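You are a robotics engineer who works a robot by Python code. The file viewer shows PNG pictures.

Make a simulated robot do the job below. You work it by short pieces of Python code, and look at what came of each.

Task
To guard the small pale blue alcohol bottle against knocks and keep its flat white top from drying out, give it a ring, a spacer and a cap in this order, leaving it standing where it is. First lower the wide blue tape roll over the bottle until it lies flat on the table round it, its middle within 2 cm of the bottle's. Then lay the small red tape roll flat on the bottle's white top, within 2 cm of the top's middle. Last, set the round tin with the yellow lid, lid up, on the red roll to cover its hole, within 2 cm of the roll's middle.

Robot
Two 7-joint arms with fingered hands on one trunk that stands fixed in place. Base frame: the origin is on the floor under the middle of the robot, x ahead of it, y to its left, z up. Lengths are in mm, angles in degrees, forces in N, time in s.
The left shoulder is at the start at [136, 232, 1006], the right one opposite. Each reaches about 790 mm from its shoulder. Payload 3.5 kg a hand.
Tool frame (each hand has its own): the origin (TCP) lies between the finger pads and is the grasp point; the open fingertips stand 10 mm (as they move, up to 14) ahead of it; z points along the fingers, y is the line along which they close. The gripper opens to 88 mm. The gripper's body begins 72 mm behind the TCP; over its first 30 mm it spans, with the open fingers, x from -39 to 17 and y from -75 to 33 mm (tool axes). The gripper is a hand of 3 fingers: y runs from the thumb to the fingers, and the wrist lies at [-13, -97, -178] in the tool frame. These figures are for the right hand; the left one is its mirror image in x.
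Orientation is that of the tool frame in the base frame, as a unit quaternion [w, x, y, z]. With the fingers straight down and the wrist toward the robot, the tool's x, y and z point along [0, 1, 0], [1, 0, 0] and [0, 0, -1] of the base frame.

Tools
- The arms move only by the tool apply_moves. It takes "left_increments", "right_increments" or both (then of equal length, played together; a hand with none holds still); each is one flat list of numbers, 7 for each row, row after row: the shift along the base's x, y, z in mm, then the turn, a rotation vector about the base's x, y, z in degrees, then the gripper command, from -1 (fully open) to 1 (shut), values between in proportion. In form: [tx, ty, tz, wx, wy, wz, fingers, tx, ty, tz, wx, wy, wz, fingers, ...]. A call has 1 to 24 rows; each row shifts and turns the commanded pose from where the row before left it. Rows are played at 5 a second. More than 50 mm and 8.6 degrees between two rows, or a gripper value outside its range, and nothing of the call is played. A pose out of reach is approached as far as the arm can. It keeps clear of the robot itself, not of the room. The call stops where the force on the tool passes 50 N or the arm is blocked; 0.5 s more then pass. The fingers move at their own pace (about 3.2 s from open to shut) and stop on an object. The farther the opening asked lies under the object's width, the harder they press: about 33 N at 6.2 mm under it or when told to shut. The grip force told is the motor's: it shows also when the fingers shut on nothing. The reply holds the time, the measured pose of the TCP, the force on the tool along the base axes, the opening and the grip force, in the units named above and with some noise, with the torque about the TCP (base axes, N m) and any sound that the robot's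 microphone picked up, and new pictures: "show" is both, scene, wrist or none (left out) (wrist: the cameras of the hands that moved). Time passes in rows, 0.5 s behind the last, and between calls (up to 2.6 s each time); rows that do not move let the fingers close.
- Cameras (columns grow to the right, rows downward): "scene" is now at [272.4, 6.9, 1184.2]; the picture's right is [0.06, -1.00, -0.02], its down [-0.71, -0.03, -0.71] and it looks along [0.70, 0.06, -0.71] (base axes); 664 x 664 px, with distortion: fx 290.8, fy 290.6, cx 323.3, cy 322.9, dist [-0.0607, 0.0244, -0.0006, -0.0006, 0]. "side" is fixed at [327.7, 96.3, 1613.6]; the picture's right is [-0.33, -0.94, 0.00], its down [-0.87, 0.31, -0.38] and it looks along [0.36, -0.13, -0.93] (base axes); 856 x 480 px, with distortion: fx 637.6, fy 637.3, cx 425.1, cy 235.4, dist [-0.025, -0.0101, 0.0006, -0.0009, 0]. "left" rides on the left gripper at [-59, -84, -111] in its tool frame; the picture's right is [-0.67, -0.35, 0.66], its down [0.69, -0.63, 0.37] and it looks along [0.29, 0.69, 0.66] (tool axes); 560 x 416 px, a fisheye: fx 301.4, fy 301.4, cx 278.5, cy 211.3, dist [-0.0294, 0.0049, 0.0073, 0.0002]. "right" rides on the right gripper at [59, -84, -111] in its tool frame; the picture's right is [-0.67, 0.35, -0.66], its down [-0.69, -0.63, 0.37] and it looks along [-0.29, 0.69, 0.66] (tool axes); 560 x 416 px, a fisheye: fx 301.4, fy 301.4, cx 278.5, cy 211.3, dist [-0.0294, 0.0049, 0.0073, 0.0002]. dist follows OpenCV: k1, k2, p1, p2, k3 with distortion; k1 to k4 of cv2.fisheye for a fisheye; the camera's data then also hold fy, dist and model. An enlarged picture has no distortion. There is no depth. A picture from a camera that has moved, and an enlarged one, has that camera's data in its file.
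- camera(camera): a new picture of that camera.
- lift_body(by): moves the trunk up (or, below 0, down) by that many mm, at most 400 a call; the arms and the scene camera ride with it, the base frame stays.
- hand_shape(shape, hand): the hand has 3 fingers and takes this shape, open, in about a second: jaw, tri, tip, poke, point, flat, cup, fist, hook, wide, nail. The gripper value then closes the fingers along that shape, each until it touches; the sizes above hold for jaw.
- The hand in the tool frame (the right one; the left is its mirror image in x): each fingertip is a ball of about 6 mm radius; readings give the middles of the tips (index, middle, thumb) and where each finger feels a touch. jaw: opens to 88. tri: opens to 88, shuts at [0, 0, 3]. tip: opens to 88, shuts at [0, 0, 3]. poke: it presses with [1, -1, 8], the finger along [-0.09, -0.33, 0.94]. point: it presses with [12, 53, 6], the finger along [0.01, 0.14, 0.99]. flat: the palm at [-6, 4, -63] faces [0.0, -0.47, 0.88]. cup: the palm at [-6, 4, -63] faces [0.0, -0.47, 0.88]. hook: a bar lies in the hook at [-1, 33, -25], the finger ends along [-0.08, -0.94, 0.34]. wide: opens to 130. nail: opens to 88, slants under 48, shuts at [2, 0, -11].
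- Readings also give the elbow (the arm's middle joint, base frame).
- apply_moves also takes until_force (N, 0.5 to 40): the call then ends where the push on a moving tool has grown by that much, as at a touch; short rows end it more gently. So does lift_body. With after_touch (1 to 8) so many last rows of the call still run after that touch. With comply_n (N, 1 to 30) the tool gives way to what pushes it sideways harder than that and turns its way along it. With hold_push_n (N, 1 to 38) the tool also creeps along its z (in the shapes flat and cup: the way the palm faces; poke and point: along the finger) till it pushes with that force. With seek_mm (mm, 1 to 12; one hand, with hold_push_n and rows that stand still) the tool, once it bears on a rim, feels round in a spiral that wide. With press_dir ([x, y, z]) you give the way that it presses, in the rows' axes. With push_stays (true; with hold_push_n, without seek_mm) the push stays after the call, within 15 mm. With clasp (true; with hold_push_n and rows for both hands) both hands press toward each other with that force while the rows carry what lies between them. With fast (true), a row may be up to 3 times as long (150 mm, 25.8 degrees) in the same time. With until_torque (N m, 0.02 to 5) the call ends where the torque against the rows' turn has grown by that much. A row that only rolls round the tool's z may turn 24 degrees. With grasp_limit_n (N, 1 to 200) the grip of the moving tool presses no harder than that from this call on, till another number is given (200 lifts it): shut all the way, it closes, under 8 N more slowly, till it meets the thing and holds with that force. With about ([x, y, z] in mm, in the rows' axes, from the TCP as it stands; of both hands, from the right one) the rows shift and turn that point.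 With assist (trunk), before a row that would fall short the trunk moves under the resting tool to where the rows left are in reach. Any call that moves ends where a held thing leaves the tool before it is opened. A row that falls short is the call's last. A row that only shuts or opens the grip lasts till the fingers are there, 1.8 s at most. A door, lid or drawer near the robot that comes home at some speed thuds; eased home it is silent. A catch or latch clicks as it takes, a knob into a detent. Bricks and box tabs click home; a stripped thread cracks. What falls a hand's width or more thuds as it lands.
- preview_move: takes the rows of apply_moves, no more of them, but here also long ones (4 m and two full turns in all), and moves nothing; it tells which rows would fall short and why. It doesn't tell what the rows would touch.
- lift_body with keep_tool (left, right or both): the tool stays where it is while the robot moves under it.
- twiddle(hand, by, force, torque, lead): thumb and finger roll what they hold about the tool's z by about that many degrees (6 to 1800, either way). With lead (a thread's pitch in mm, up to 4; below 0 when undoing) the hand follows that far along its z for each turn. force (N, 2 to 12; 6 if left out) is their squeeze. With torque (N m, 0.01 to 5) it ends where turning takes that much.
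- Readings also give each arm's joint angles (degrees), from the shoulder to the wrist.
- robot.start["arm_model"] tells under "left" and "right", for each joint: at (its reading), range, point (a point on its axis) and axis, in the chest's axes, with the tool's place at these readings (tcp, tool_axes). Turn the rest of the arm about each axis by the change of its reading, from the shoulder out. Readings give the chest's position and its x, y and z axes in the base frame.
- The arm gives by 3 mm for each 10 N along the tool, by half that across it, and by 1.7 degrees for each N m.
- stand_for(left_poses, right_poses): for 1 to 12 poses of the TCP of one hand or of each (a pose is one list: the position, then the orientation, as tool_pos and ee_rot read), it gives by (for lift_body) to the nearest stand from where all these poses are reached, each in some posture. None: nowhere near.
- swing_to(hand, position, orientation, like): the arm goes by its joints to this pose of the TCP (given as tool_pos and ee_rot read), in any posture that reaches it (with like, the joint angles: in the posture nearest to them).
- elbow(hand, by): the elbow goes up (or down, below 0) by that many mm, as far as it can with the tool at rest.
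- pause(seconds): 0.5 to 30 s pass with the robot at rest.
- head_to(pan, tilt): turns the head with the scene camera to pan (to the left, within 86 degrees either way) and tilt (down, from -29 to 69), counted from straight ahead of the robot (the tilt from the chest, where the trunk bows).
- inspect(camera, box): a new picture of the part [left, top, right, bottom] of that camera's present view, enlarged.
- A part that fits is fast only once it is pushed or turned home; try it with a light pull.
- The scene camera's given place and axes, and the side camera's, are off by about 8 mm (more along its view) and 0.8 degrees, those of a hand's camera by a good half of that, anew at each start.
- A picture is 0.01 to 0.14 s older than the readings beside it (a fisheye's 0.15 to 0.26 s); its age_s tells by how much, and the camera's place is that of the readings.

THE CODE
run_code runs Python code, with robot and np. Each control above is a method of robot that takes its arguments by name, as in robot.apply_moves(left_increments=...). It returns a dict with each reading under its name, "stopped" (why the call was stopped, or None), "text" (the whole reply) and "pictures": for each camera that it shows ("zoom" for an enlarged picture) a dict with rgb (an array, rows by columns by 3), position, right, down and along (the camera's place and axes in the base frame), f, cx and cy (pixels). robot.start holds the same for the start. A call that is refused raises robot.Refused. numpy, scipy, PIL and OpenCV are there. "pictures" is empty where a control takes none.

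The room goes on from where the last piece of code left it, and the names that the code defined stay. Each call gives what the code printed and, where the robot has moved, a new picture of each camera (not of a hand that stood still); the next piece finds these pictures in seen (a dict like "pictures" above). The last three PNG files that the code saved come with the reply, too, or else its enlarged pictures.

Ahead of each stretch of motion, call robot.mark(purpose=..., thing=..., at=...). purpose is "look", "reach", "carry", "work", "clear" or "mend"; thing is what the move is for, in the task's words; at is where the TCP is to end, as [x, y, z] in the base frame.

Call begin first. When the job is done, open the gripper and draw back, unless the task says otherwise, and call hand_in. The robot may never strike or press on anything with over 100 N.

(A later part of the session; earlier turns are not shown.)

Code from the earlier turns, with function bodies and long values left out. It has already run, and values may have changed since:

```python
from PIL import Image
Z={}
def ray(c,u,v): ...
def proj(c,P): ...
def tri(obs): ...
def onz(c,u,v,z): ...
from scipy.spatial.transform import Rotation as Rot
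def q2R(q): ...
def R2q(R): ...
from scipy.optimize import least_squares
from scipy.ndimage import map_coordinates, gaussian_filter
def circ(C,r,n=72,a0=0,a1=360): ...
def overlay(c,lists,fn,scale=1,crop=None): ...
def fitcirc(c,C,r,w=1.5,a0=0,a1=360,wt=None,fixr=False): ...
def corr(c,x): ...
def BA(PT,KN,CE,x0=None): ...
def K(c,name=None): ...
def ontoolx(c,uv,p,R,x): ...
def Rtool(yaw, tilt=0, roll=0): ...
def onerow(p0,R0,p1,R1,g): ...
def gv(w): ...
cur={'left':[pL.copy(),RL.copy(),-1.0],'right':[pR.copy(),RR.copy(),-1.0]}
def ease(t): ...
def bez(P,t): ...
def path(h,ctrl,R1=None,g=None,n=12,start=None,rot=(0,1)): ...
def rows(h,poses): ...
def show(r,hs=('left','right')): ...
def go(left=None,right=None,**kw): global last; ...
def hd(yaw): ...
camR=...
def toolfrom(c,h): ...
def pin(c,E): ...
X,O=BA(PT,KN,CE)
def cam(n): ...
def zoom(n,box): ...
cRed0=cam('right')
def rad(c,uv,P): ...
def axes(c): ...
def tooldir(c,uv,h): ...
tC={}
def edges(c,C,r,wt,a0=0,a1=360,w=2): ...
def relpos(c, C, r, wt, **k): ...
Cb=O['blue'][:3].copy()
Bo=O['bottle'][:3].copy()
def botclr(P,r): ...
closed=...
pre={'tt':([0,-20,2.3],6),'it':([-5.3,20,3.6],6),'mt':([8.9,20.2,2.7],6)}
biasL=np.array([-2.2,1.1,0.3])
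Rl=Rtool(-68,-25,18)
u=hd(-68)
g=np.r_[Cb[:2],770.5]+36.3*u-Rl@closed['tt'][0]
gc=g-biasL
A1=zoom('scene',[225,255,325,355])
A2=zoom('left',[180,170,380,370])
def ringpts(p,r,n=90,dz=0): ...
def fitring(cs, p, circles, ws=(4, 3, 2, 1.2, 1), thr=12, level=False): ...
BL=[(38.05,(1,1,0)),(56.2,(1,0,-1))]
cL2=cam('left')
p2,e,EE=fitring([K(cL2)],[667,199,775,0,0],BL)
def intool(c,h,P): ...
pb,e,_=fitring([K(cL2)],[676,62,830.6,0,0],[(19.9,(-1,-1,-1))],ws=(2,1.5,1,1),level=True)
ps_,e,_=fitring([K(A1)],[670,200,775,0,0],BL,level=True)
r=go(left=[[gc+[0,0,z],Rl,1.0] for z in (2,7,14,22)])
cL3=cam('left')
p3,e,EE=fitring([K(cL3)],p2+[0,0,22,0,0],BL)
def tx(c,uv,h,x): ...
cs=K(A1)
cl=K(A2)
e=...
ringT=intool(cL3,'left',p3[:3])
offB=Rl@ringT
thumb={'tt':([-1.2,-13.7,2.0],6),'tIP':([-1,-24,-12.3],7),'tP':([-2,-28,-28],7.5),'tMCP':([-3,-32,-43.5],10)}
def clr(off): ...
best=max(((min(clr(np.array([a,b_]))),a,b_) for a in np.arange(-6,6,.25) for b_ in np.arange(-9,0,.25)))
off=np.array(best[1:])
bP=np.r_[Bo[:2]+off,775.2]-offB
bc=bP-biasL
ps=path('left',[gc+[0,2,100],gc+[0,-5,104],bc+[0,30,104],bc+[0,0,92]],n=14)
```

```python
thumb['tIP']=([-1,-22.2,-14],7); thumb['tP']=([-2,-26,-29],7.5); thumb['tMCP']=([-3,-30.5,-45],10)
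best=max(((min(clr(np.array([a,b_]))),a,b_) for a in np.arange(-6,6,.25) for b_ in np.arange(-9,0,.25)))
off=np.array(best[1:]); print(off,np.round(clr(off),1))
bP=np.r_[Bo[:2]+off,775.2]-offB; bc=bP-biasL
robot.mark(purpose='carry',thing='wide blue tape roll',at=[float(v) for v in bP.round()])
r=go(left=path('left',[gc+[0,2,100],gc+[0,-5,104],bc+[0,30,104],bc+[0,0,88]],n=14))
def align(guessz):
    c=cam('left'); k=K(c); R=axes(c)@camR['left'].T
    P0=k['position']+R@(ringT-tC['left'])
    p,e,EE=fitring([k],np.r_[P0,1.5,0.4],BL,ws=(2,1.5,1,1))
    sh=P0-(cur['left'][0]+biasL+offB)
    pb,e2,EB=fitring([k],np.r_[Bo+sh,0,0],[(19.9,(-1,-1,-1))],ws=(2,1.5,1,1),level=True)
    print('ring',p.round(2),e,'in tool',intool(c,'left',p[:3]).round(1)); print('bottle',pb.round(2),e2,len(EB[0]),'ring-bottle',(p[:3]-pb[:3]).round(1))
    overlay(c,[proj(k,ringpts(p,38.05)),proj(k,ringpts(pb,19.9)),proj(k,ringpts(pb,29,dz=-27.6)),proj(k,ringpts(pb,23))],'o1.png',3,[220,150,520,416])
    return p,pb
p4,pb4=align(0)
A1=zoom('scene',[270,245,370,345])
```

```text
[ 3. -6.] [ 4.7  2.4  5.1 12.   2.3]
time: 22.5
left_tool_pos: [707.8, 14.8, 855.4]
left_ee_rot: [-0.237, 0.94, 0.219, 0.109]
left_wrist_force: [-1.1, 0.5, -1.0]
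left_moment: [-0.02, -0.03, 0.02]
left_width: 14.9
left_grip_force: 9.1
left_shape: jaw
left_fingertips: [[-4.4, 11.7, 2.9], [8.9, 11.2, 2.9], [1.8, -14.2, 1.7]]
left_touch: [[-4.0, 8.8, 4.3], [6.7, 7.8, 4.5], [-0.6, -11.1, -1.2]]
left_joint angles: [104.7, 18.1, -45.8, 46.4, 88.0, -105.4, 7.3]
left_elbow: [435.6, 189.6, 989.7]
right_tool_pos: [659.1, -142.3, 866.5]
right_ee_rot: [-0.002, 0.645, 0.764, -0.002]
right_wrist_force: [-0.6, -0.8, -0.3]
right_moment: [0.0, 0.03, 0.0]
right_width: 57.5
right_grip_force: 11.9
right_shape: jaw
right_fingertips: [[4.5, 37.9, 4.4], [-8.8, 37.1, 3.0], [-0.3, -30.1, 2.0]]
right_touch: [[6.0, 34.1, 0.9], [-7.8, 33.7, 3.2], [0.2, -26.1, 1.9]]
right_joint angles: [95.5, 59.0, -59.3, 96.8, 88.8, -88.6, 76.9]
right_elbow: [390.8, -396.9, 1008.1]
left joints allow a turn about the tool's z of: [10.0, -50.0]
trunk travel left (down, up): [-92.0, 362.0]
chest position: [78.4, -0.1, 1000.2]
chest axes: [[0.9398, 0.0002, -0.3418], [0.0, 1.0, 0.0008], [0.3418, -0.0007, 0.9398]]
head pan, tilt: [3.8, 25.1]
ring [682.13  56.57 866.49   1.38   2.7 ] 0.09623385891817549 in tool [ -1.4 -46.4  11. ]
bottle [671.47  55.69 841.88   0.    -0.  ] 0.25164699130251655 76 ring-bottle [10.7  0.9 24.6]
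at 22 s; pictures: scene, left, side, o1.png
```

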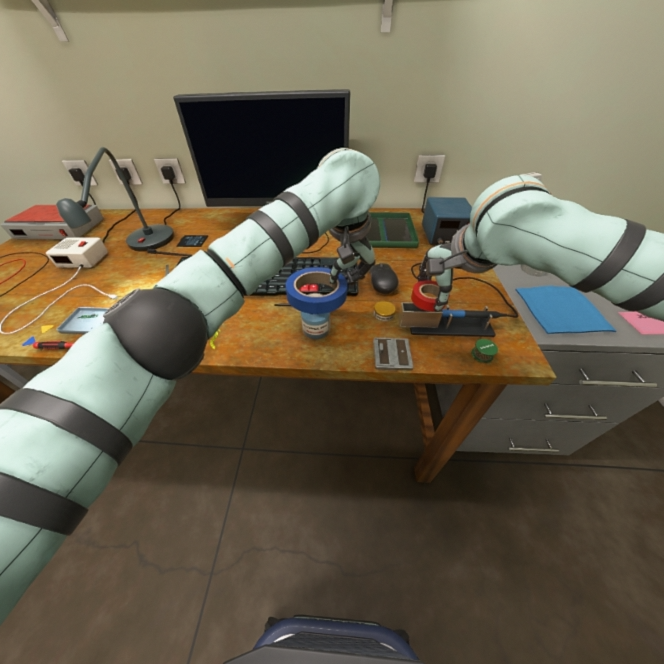

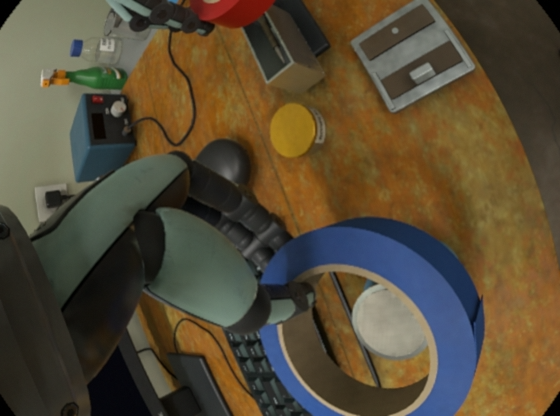

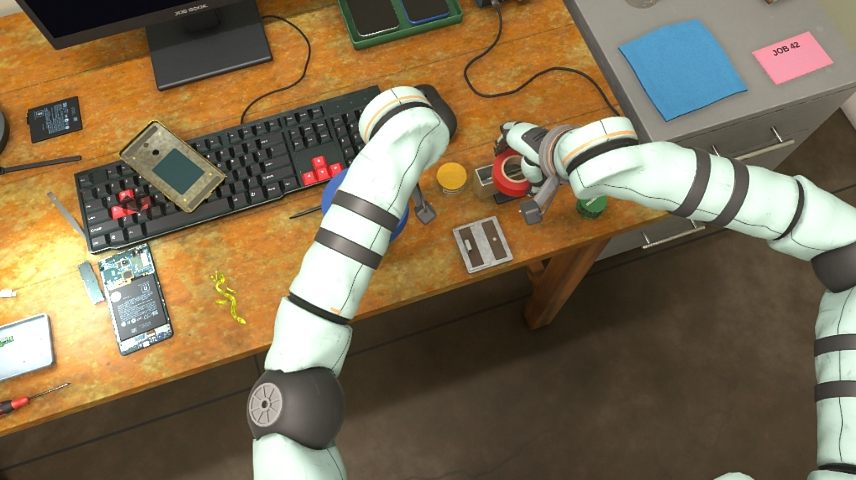

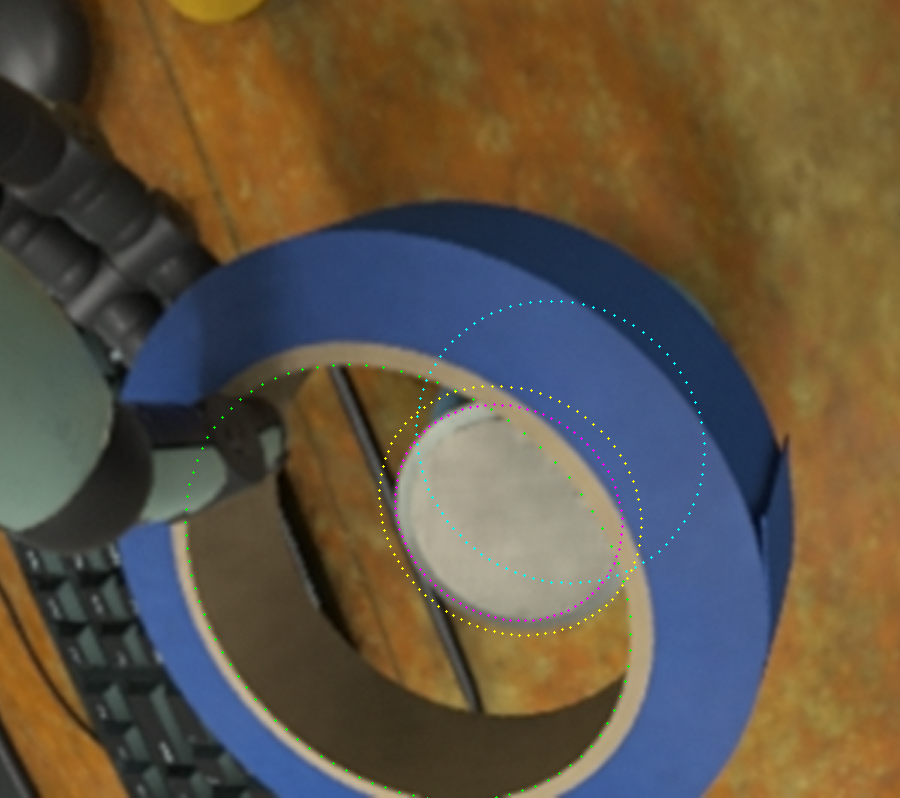

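```python
cL4=cam('left'); k=K(cL4)
p4,e,EE=fitring([k],p4,BL,ws=(2,1.5,1,1)); print('ring L',p4.round(2),e,intool(cL4,'left',p4[:3]).round(1))
print('tin L',fitcirc(k,O['tin'][:3]+[-3,-3,0],22.4,w=3,wt=(-1,-1,1))[:3],O['tin'])
print('rim L',fitcirc(k,[675,60,829.6],23,w=2.5,wt=(-1,-1,-1),a0=-30,a1=130)[:3])
A1=zoom('scene',[270,245,370,345]); ks=K(A1)
C,rr,e,E=fitcirc(ks,[685,60,865],38.05,w=3,wt=(1,1,0),a0=-30,a1=150); print('scene inner',C,rr,e)
ps_,e,EE=fitring([ks],np.r_[C,1.4,2.7],BL,ws=(2,1.5,1,1)); print('ring S',ps_.round(2),e)
overlay(A1,[proj(ks,np.vstack([ringpts(ps_,38.05),ringpts(ps_,56.2),ringpts(ps_,56.2,dz=-25)])),proj(ks,np.vstack([circ(Bo,19.9),circ([*Bo[:2],753],29)]))],'o1.png',1.5)
A2=zoom('left',[220,210,360,350]); Image.fromarray(A2['rgb']).save('o2.png')
Image.fromarray(cam('right')['rgb']).save('o3.png')
```

```text
ring L [682.12  56.57 866.49   1.39   2.71] 0.09893804944145046 [ -1.5 -46.4  11. ]
tin L (array([728.77511698, -83.50295265, 768.07947429]), np.float64(22.73537949482199), 0.13945510773211645) [729.77654432 -78.8111379  768.07947429  22.36991666]
rim L (array([677.05525855,  60.00948986, 829.6       ]), np.float64(22.383326219844392), 0.4091642785471521)
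scene inner [685.51129101  63.0968709  865.        ] 34.00944575564673 0.17544331724047524
ring S [685.94  59.18 864.17   1.74   3.3 ] 0.036535038114898555
at 22 s; pictures: o1.png, o2.png, o3.png
```

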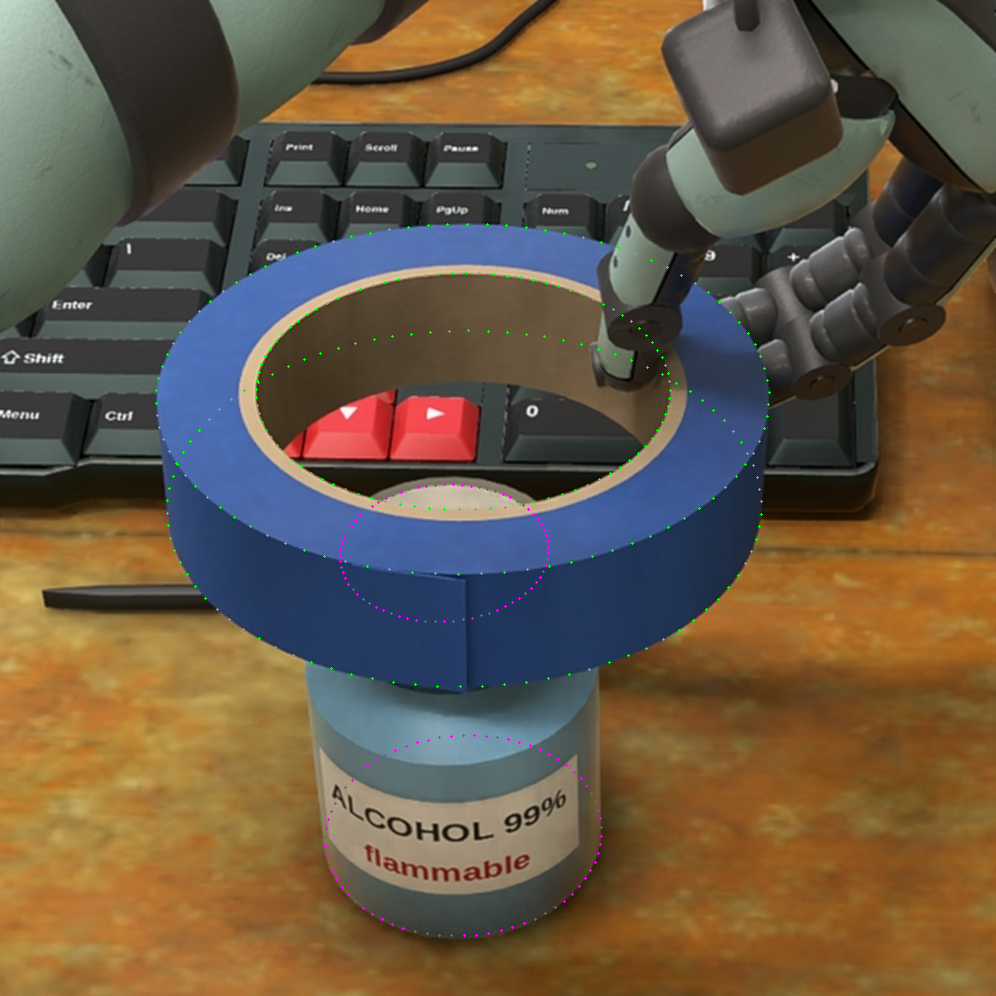

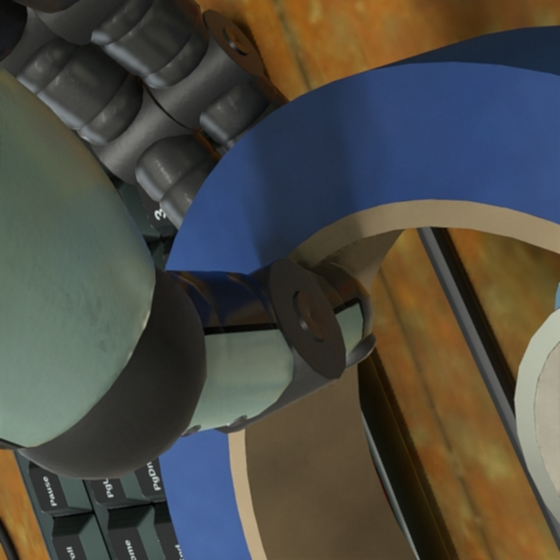

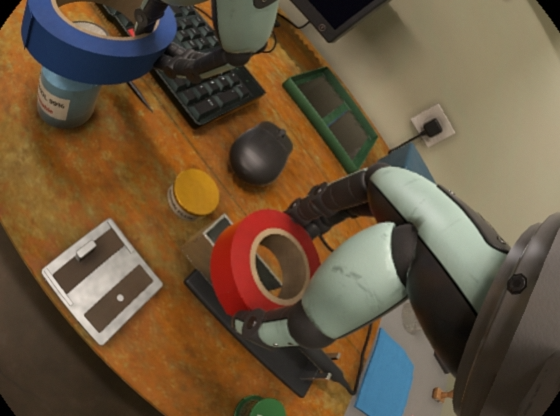

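```python
ringT=intool(cL4,'left',p4[:3])
ringNow=np.array([685.2,59.5,864.3])
biasL=ringNow-Rl@ringT-cur['left'][0]; print(biasL)
Rl2=Rot.from_rotvec([-0.8,-3,0],degrees=True).as_matrix()@Rl
Rl=Rl2; offB=Rl@ringT
thumb={'tt':([1.8,-14.2,1.7],6),'tIP':([1.4,-22.4,-14],7),'tP':([0,-26,-29],7.5),'tMCP':([-1.5,-30.5,-45],10)}
best=max(((min(clr(np.array([a,b_]))),a,b_) for a in np.arange(-6,6,.25) for b_ in np.arange(-9,0,.25)))
off=np.array(best[1:]); print(off,np.round(clr(off),1))
t=np.r_[Bo[:2]+off,833]-offB-biasL
r=go(left=path('left',[t+[0,0,16],t],Rl,n=5),until_force=4)
def align():
    c=cam('left'); k=K(c); R=axes(c)@camR['left'].T
    P0=k['position']+R@(ringT-tC['left'])
    p,e,EE=fitring([k],np.r_[P0,0.5,0],BL,ws=(2,1.5,1,1))
    W=cur['left'][0]+biasL+offB; sh=P0-W
    C,rr,e2,EB=fitcirc(k,Bo+sh,19.9,w=1.5,wt=(-1,-1,-1))
    print('L ring',p.round(2),e,'in tool',intool(c,'left',p[:3]).round(1)); print('L bottle',C.round(2),rr,e2,'ring-bottle',(p[:3]-C).round(1))
    overlay(c,[proj(k,ringpts(p,38.05)),proj(k,circ(C,rr))],'o1.png',3,[220,150,520,416])
    a=zoom('scene',[270,260,370,360]); ks=K(a)
    q,e,EE=fitring([ks],np.r_[W,0.5,0],BL,ws=(2,1.5,1,1))
    C2,rr,e2,EB=fitcirc(ks,Bo,19.9,w=1.5,wt=(-1,-1,-1))
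    print('S ring',q.round(2),e,'bottle',C2.round(2),rr,e2,'ring-bottle',(q[:3]-C2).round(1))
    overlay(a,[proj(ks,ringpts(q,38.05)),proj(ks,circ(C2,rr))],'o2.png',1.5)
align()
```

```text
[-0.58139996  1.04409994  0.50288948]
[ 2.   -6.25] [ 5.   2.5  5.5 12.5  2.5]
time: 24.8
left_tool_pos: [702.8, 14.5, 825.5]
left_ee_rot: [-0.225, 0.939, 0.224, 0.13]
left_wrist_force: [0.9, 0.2, -1.3]
left_moment: [-0.02, -0.02, -0.02]
left_width: 15.2
left_grip_force: 8.8
left_shape: jaw
left_fingertips: [[-4.4, 11.7, 2.9], [8.9, 11.2, 2.9], [-0.1, -13.9, 2.0]]
left_touch: [[-3.8, 8.5, 3.5], [6.7, 8.4, 5.9], [-1.3, -11.9, -0.9]]
left_joint angles: [99.3, 20.2, -47.4, 55.2, 83.7, -101.8, 10.4]
left_elbow: [434.6, 207.7, 963.9]
right_tool_pos: [659.1, -142.4, 866.5]
right_ee_rot: [-0.002, 0.645, 0.764, -0.002]
right_wrist_force: [-0.5, -0.3, -1.0]
right_moment: [-0.01, -0.02, 0.0]
right_width: 57.5
right_grip_force: 12.4
right_shape: jaw
right_fingertips: [[4.5, 37.9, 4.4], [-8.8, 37.1, 3.0], [-0.3, -30.1, 2.0]]
right_touch: [[5.3, 33.9, -0.3], [-7.9, 33.6, 2.8], [0.6, -26.0, 1.7]]
right_joint angles: [95.5, 59.0, -59.3, 96.8, 88.8, -88.6, 76.9]
right_elbow: [390.8, -396.9, 1008.1]
left joints allow a turn about the tool's z of: [20.0, -50.0]
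trunk travel left (down, up): [-92.0, 362.0]
chest position: [78.4, -0.1, 1000.2]
chest axes: [[0.9398, 0.0003, -0.3418], [0.0, 1.0, 0.0008], [0.3418, -0.0008, 0.9398]]
head pan, tilt: [3.8, 25.1]
L ring [ 6.7574e+02  5.4520e+01  8.3279e+02  8.0000e-01 -7.8000e-01] 0.09330081091936293 in tool [ -3.5 -46.2  10.7]
L bottle [676.25  62.25 830.87] 19.893730412237076 0.0928367197388198 ring-bottle [-0.5 -7.7  1.9]
S ring [ 6.7806e+02  5.6630e+01  8.3198e+02  1.0400e+00 -5.2000e-01] 0.004336936331995389 bottle [677.94  63.58 830.57] 19.847515857262085 0.09143231169275268 ring-bottle [ 0.1 -7.   1.4]
at 25 s; pictures: scene, left, side, o1.png, o2.png
```

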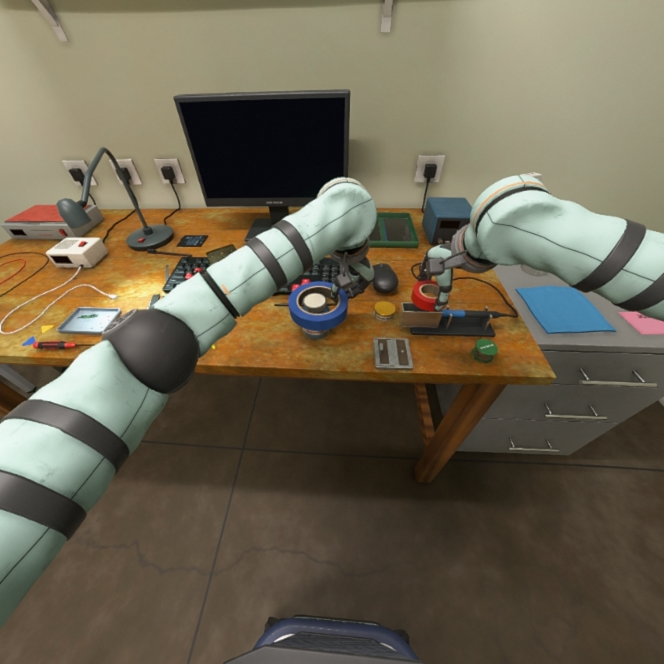

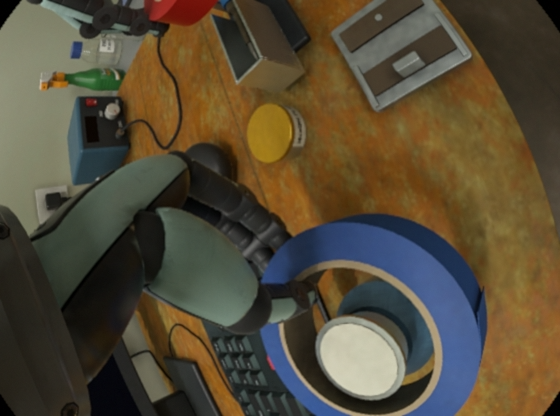

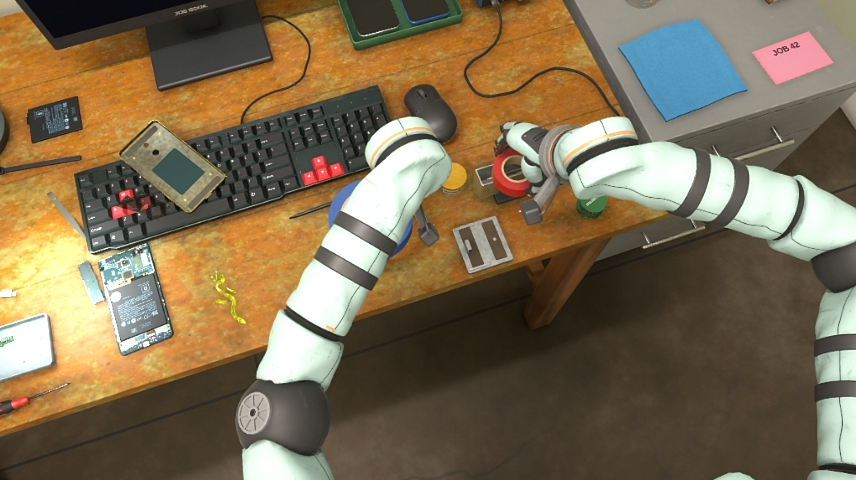

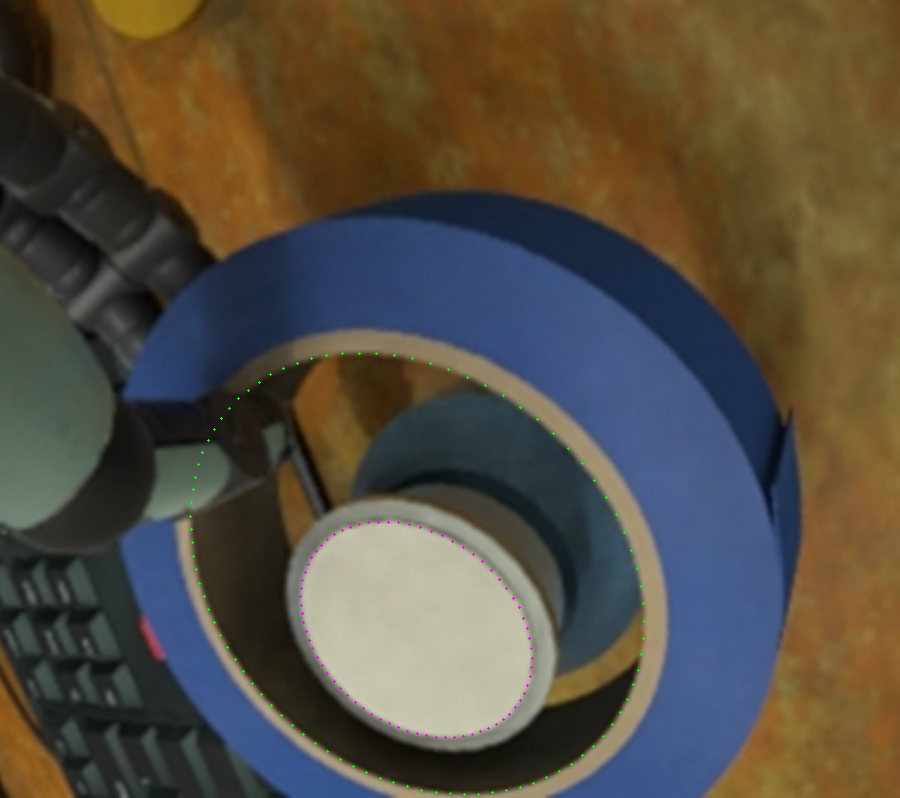

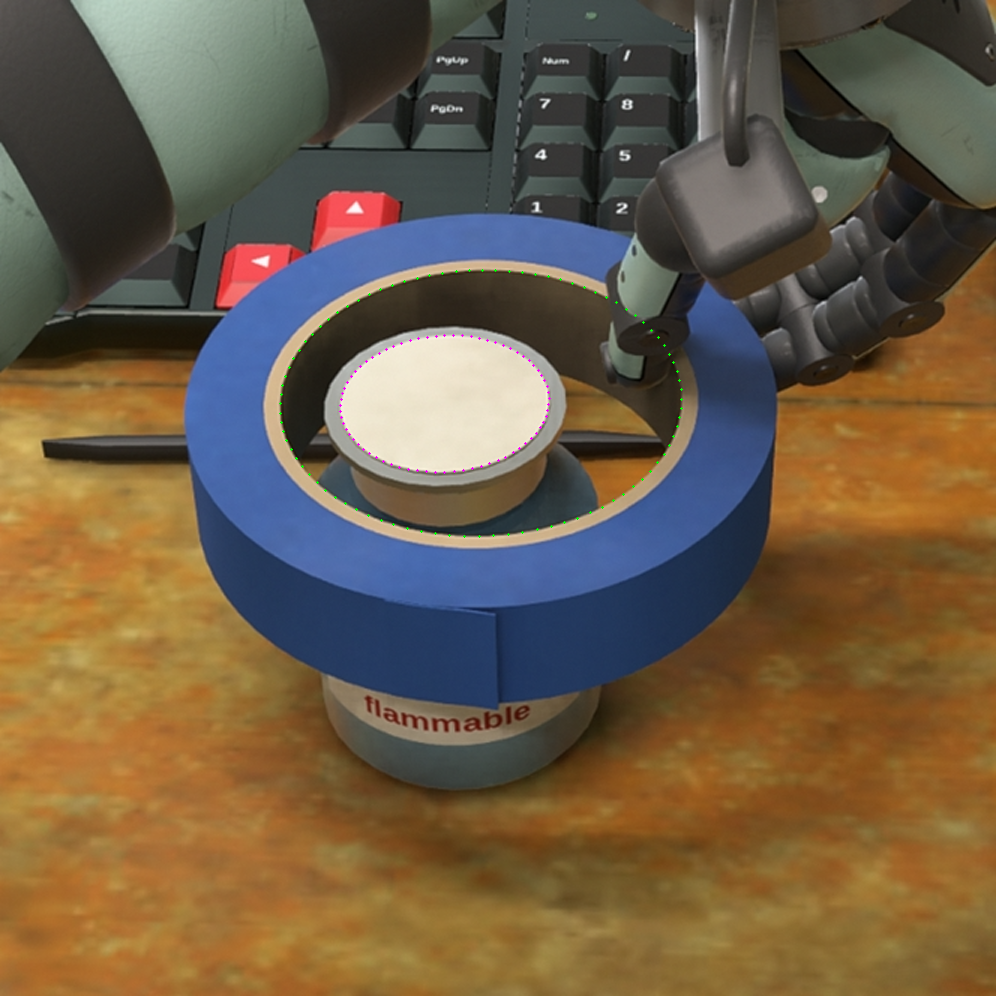

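```python
t0=cur['left'][0].copy()
ps=[[t0+[1.5*min(1,z/4),1.0*min(1,z/4),-z],Rl,1.0] for z in (2,6,11,16,21,26,31,36,41,46,50.5,54,56,57)]
r=go(left=ps,until_force=3)
align()
```

```text
time: 28.0
left_tool_pos: [703.7, 16.6, 768.4]
left_ee_rot: [-0.227, 0.939, 0.223, 0.13]
left_wrist_force: [-0.7, 0.2, 0.4]
left_moment: [-0.04, -0.01, -0.01]
left_width: 15.2
left_grip_force: 9.1
left_shape: jaw
left_fingertips: [[-4.4, 11.7, 2.9], [8.9, 11.2, 2.9], [-0.1, -13.9, 2.0]]
left_touch: [[-3.8, 9.6, 3.5], [7.1, 7.9, 5.7], [-0.6, -11.2, -0.7]]
left_joint angles: [94.4, 18.7, -49.2, 53.8, 77.8, -94.4, 7.2]
left_elbow: [429.8, 206.8, 937.8]
right_tool_pos: [659.1, -142.3, 866.6]
right_ee_rot: [-0.001, 0.645, 0.764, -0.001]
right_wrist_force: [-0.4, 0.3, 0.1]
right_moment: [0.03, 0.02, -0.01]
right_width: 59.0
right_grip_force: 12.5
right_shape: jaw
right_fingertips: [[3.8, 38.5, 6.1], [-8.8, 37.1, 3.0], [-0.3, -29.9, 2.5]]
right_touch: [[4.5, 33.8, 1.6], [-7.5, 34.0, 2.9], [1.1, -25.6, 2.8]]
right_joint angles: [95.5, 59.0, -59.3, 96.8, 88.8, -88.6, 76.9]
right_elbow: [390.8, -396.9, 1008.1]
left joints allow a turn about the tool's z of: [20.0, -90.0]
trunk travel left (down, up): [-92.0, 362.0]
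chest position: [78.4, -0.1, 1000.2]
chest axes: [[0.9398, 0.0003, -0.3417], [0.0, 1.0, 0.0008], [0.3417, -0.0008, 0.9398]]
head pan, tilt: [3.8, 25.1]
L ring [ 6.7678e+02  5.5210e+01  7.7774e+02  8.8000e-01 -4.9000e-01] 0.09540940805518616 in tool [ -3.6 -46.3  10.4]
L bottle [675.71  61.94 832.5 ] 20.47781907478162 0.341540282919615 ring-bottle [  1.1  -6.7 -54.8]
S ring [ 6.7937e+02  5.8040e+01  7.7503e+02  7.7000e-01 -1.2000e-01] 0.00926994090600175 bottle [677.9   63.56 830.57] 19.78090608928409 0.1037910567375917 ring-bottle [  1.5  -5.5 -55.5]
at 28 s; pictures: scene, left, side, o1.png, o2.png
```

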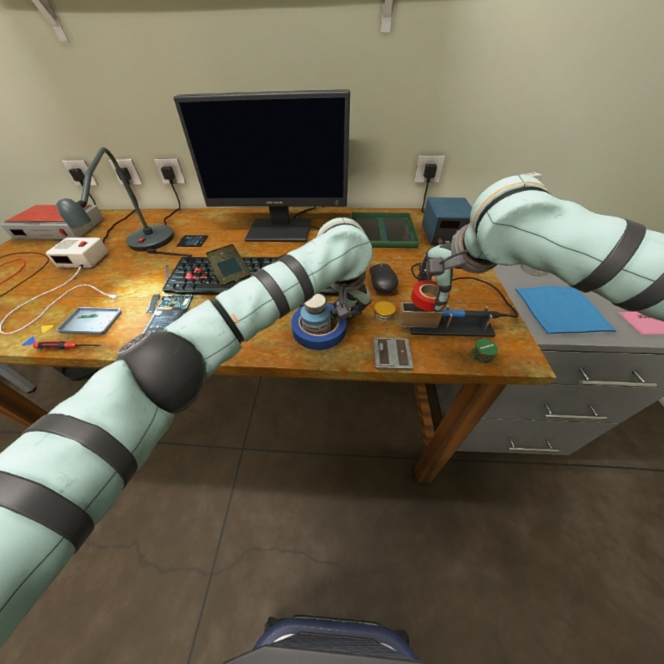

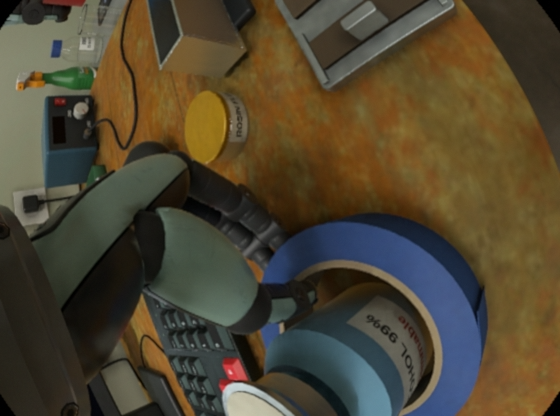

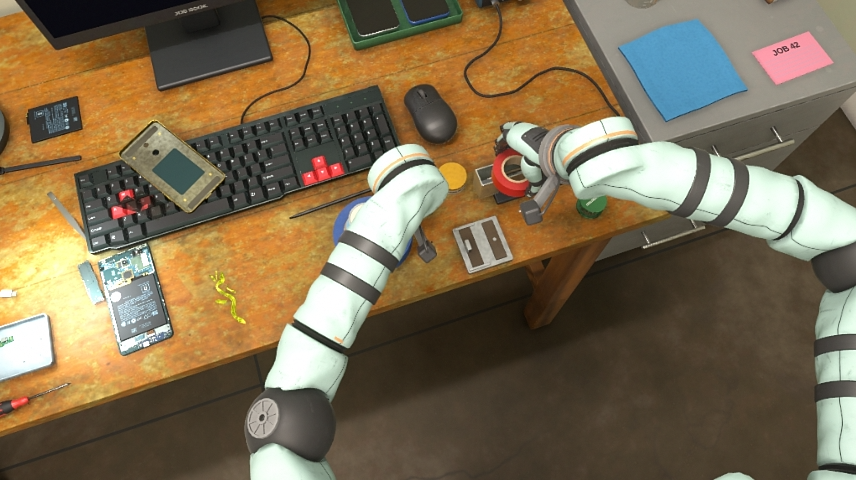

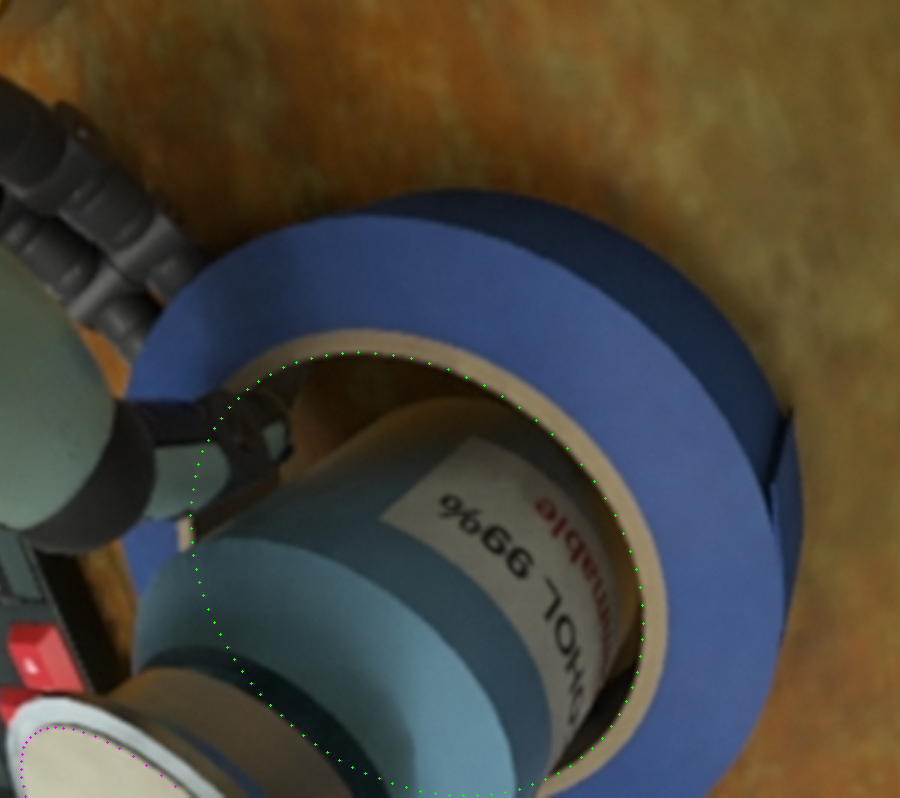

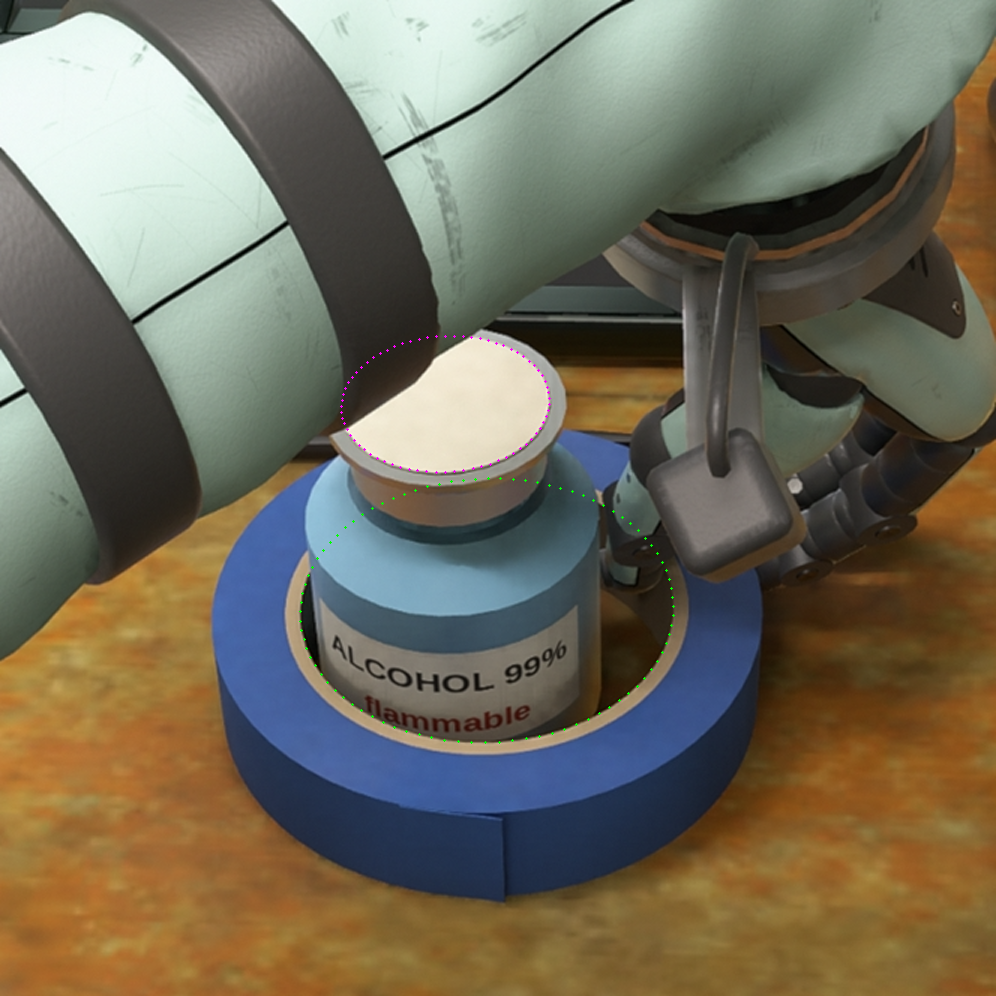

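```python
robot.mark(purpose='clear',thing='wide blue tape roll',at=[570,250,930])
t0=cur['left'][0].copy(); u=hd(-68); go_=gv(23.5)
ps=[[t0+1.5*u+[0,0,-0.3],Rl,go_],[t0+1.5*u+[0,0,-0.3],Rl,go_],[t0+1.5*u+[0,0,-0.3],Rl,go_]]
ps+=[[t0+a*u+[0,0,z],Rl,go_] for a,z in ((1.5,3),(1.7,8),(3,15),(5,25),(7,38))]
r=go(left=ps)
a=zoom('scene',[270,260,370,360]); ks=K(a)
print(fitring([ks],[679.4,58,775,0,0],BL,ws=(2,1.5,1,1))[:2],fitcirc(ks,Bo,19.9,w=1.5,wt=(-1,-1,-1))[:3])
```

```text
time: 30.1
left_tool_pos: [706.4, 10.4, 806.3]
left_ee_rot: [-0.227, 0.939, 0.223, 0.13]
left_wrist_force: [-0.3, -0.8, 0.4]
left_moment: [0.0, 0.01, 0.01]
left_width: 22.4
left_grip_force: 0.0
left_shape: jaw
left_fingertips: [[-5.5, 16.1, 2.6], [9.1, 17.7, 3.8], [0.5, -18.1, 1.7]]
left_joint angles: [98.4, 18.2, -47.5, 52.1, 80.8, -98.7, 8.0]
left_elbow: [431.8, 201.1, 954.2]
right_tool_pos: [659.0, -142.4, 866.5]
right_ee_rot: [-0.001, 0.645, 0.764, -0.001]
right_wrist_force: [-0.7, 0.1, -1.5]
right_moment: [0.0, -0.01, 0.0]
right_width: 59.0
right_grip_force: 11.8
right_shape: jaw
right_fingertips: [[5.5, 39.3, 5.8], [-10.4, 36.3, 3.7], [-1.5, -29.6, 2.8]]
right_touch: [[5.0, 34.6, -1.2], [-8.3, 34.3, 3.7], [-0.1, -26.2, 3.8]]
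right_joint angles: [95.5, 59.0, -59.3, 96.8, 88.8, -88.6, 76.9]
right_elbow: [390.8, -396.9, 1008.1]
left joints allow a turn about the tool's z of: [20.0, -80.0]
trunk travel left (down, up): [-92.0, 362.0]
chest position: [78.2, -0.2, 1000.2]
chest axes: [[0.9399, 0.0003, -0.3416], [0.0, 1.0, 0.0009], [0.3416, -0.0008, 0.9399]]
head pan, tilt: [3.8, 25.1]
(array([6.79765566e+02, 5.77256322e+01, 7.73982714e+02, 2.14062821e-01,
       2.50478098e-02]), 0.005876987617654095) (array([677.92572382,  63.63627   , 830.56568662]), np.float64(19.87526048670644), 0.0022334140313393647)
at 30 s; pictures: scene, left, side, 075_zoom.png
```

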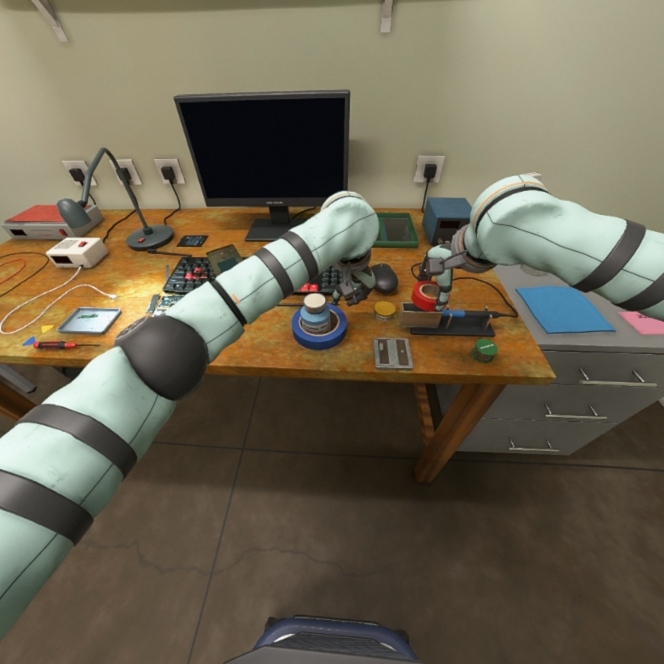

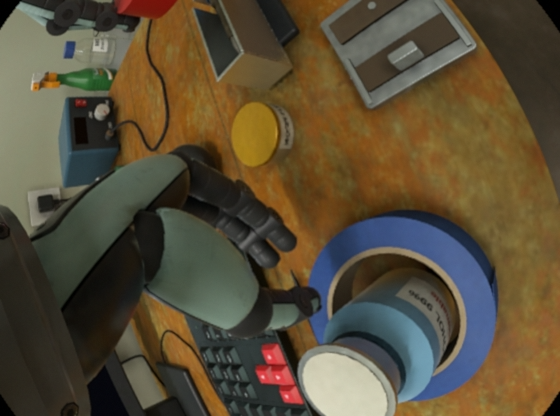

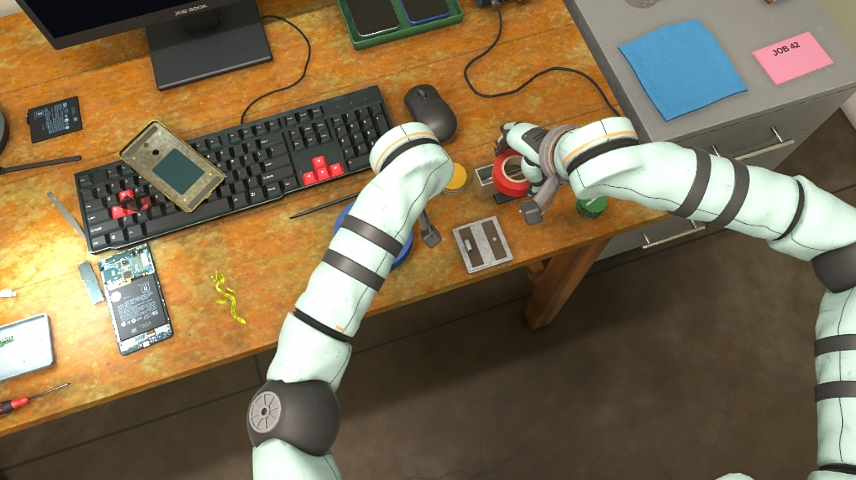

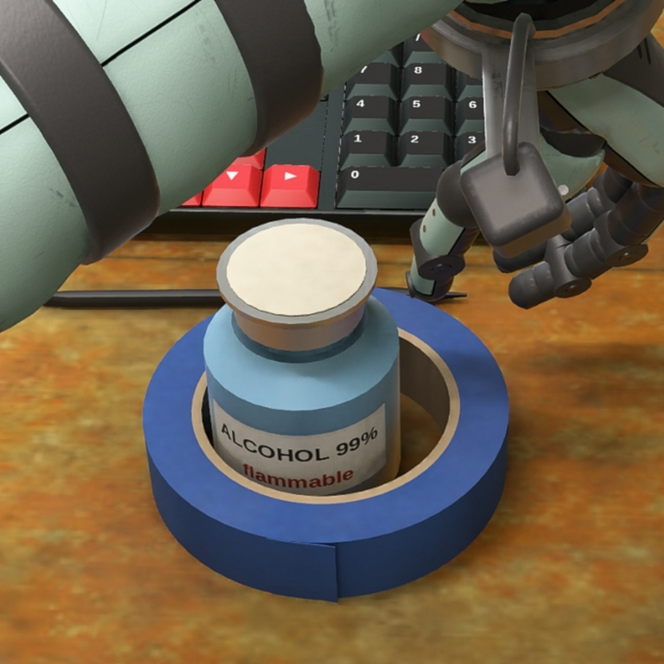

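```python
t0=cur['left'][0].copy()
ps=path('left',[t0+[-5,-5,85],t0+[-25,10,110],[640,170,915],[615,280,905]],Rtool(-52,-8,14),n=13)
for i,p in enumerate(ps):
    if i>=5: p[2]=-1.0
print([round(min(botclr(p+biasL+R@P,r_) for P,r_ in list(closed.values())+list(pre.values()))) for p,R,_ in ps])
pv=robot.preview_move(left_increments=rows('left',ps))['text']; print(pv)
if pv.startswith('every row'):
    robot.mark(purpose='clear',thing='wide blue tape roll',at=[615,280,905])
    r=go(left=ps)
RD=[(17.2,(1,1,1)),(20.0,(0,-1,-1))]
def redfit(c,P0):
    k=K(c); p,e,EE=fitring([k],np.r_[P0,0,0],RD,ws=(2.5,2,1.5,1,1)); return p,e
C,rr,e,_=fitcirc(K(Z['side']),O['red'][:3],20,wt=(0,-1,-1)); print(rr); RD[1]=(rr,(0,-1,-1))
p0,e=redfit(cRed0,[673.6,-7.1,768.9]); print(p0.round(2),e,intool(cRed0,'right',p0[:3]).round(1))
c=cam('right'); R=axes(c)@camR['right'].T
p1,e=redfit(c,K(c)['position']+R@(intool(cRed0,'right',p0[:3])-tC['right'])); print(p1.round(2),e,intool(c,'right',p1[:3]).round(1))
a=zoom('right',[200,190,340,340]); p2,e=redfit(a,p1[:3]); print(p2.round(2),e,intool(a,'right',p2[:3]).round(1))
overlay(a,[proj(K(a),np.vstack([ringpts(p2,17.2),ringpts(p2,31),ringpts(p2,31,dz=-19)]))],'o1.png',2)
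```

```text
[13, 12, 20, 35, 46, 51, 60, 71, 99, 134, 161, 179, 185]
every row is in reach
left fingertips at the last pose, as now bent (base frame): [[621.0, 265.0, 899.0], [632.0, 274.0, 901.0], [602.0, 295.0, 906.0]]
time: 33.8
left_tool_pos: [613.3, 280.5, 906.0]
left_ee_rot: [-0.107, 0.933, 0.33, 0.093]
left_wrist_force: [0.0, -0.3, -0.5]
left_moment: [0.0, -0.03, -0.06]
left_width: 82.5
left_grip_force: 0.1
left_shape: jaw
left_fingertips: [[-4.5, 48.6, 2.1], [8.6, 50.2, 3.7], [-0.3, -50.7, 1.3]]
left_joint angles: [72.6, 66.6, -20.7, 98.9, 110.9, -108.1, 18.7]
left_elbow: [335.6, 459.5, 957.8]
right_tool_pos: [660.2, -139.9, 867.6]
right_ee_rot: [-0.001, 0.645, 0.764, -0.002]
right_wrist_force: [-0.2, -0.2, -0.4]
right_moment: [-0.01, 0.06, 0.04]
right_width: 58.6
right_grip_force: 12.1
right_shape: jaw
right_fingertips: [[5.5, 39.3, 5.8], [-10.4, 36.3, 3.7], [-0.3, -30.0, 3.1]]
right_touch: [[4.8, 33.8, -1.2], [-8.1, 34.5, 3.6], [0.6, -25.6, 3.2]]
right_joint angles: [95.7, 59.1, -59.3, 96.8, 89.0, -88.7, 76.9]
right_elbow: [387.8, -399.7, 1004.5]
left joints allow a turn about the tool's z of: [70.0, -110.0]
trunk travel left (down, up): [-92.0, 362.0]
chest position: [77.6, -0.2, 999.2]
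chest axes: [[0.9394, -0.0001, -0.3429], [0.0, 1.0, -0.0004], [0.3429, 0.0004, 0.9394]]
head pan, tilt: [3.8, 25.1]
20.39620793942257
[ 6.7462e+02 -7.6000e+00  7.6767e+02  4.0000e-01  2.3000e-01] 0.09027837600249455 [-0.9  6.2 -3.4]
[ 6.6269e+02 -1.4075e+02  8.7043e+02  2.2200e+00  7.0000e-01] 0.09189223674845337 [-1.   6.  -3.1]
[ 6.6268e+02 -1.4115e+02  8.7050e+02  2.1600e+00  8.5000e-01] 0.0987882192092151 [-1.4  5.9 -3.2]
at 34 s; pictures: scene, left, side, o1.png
```

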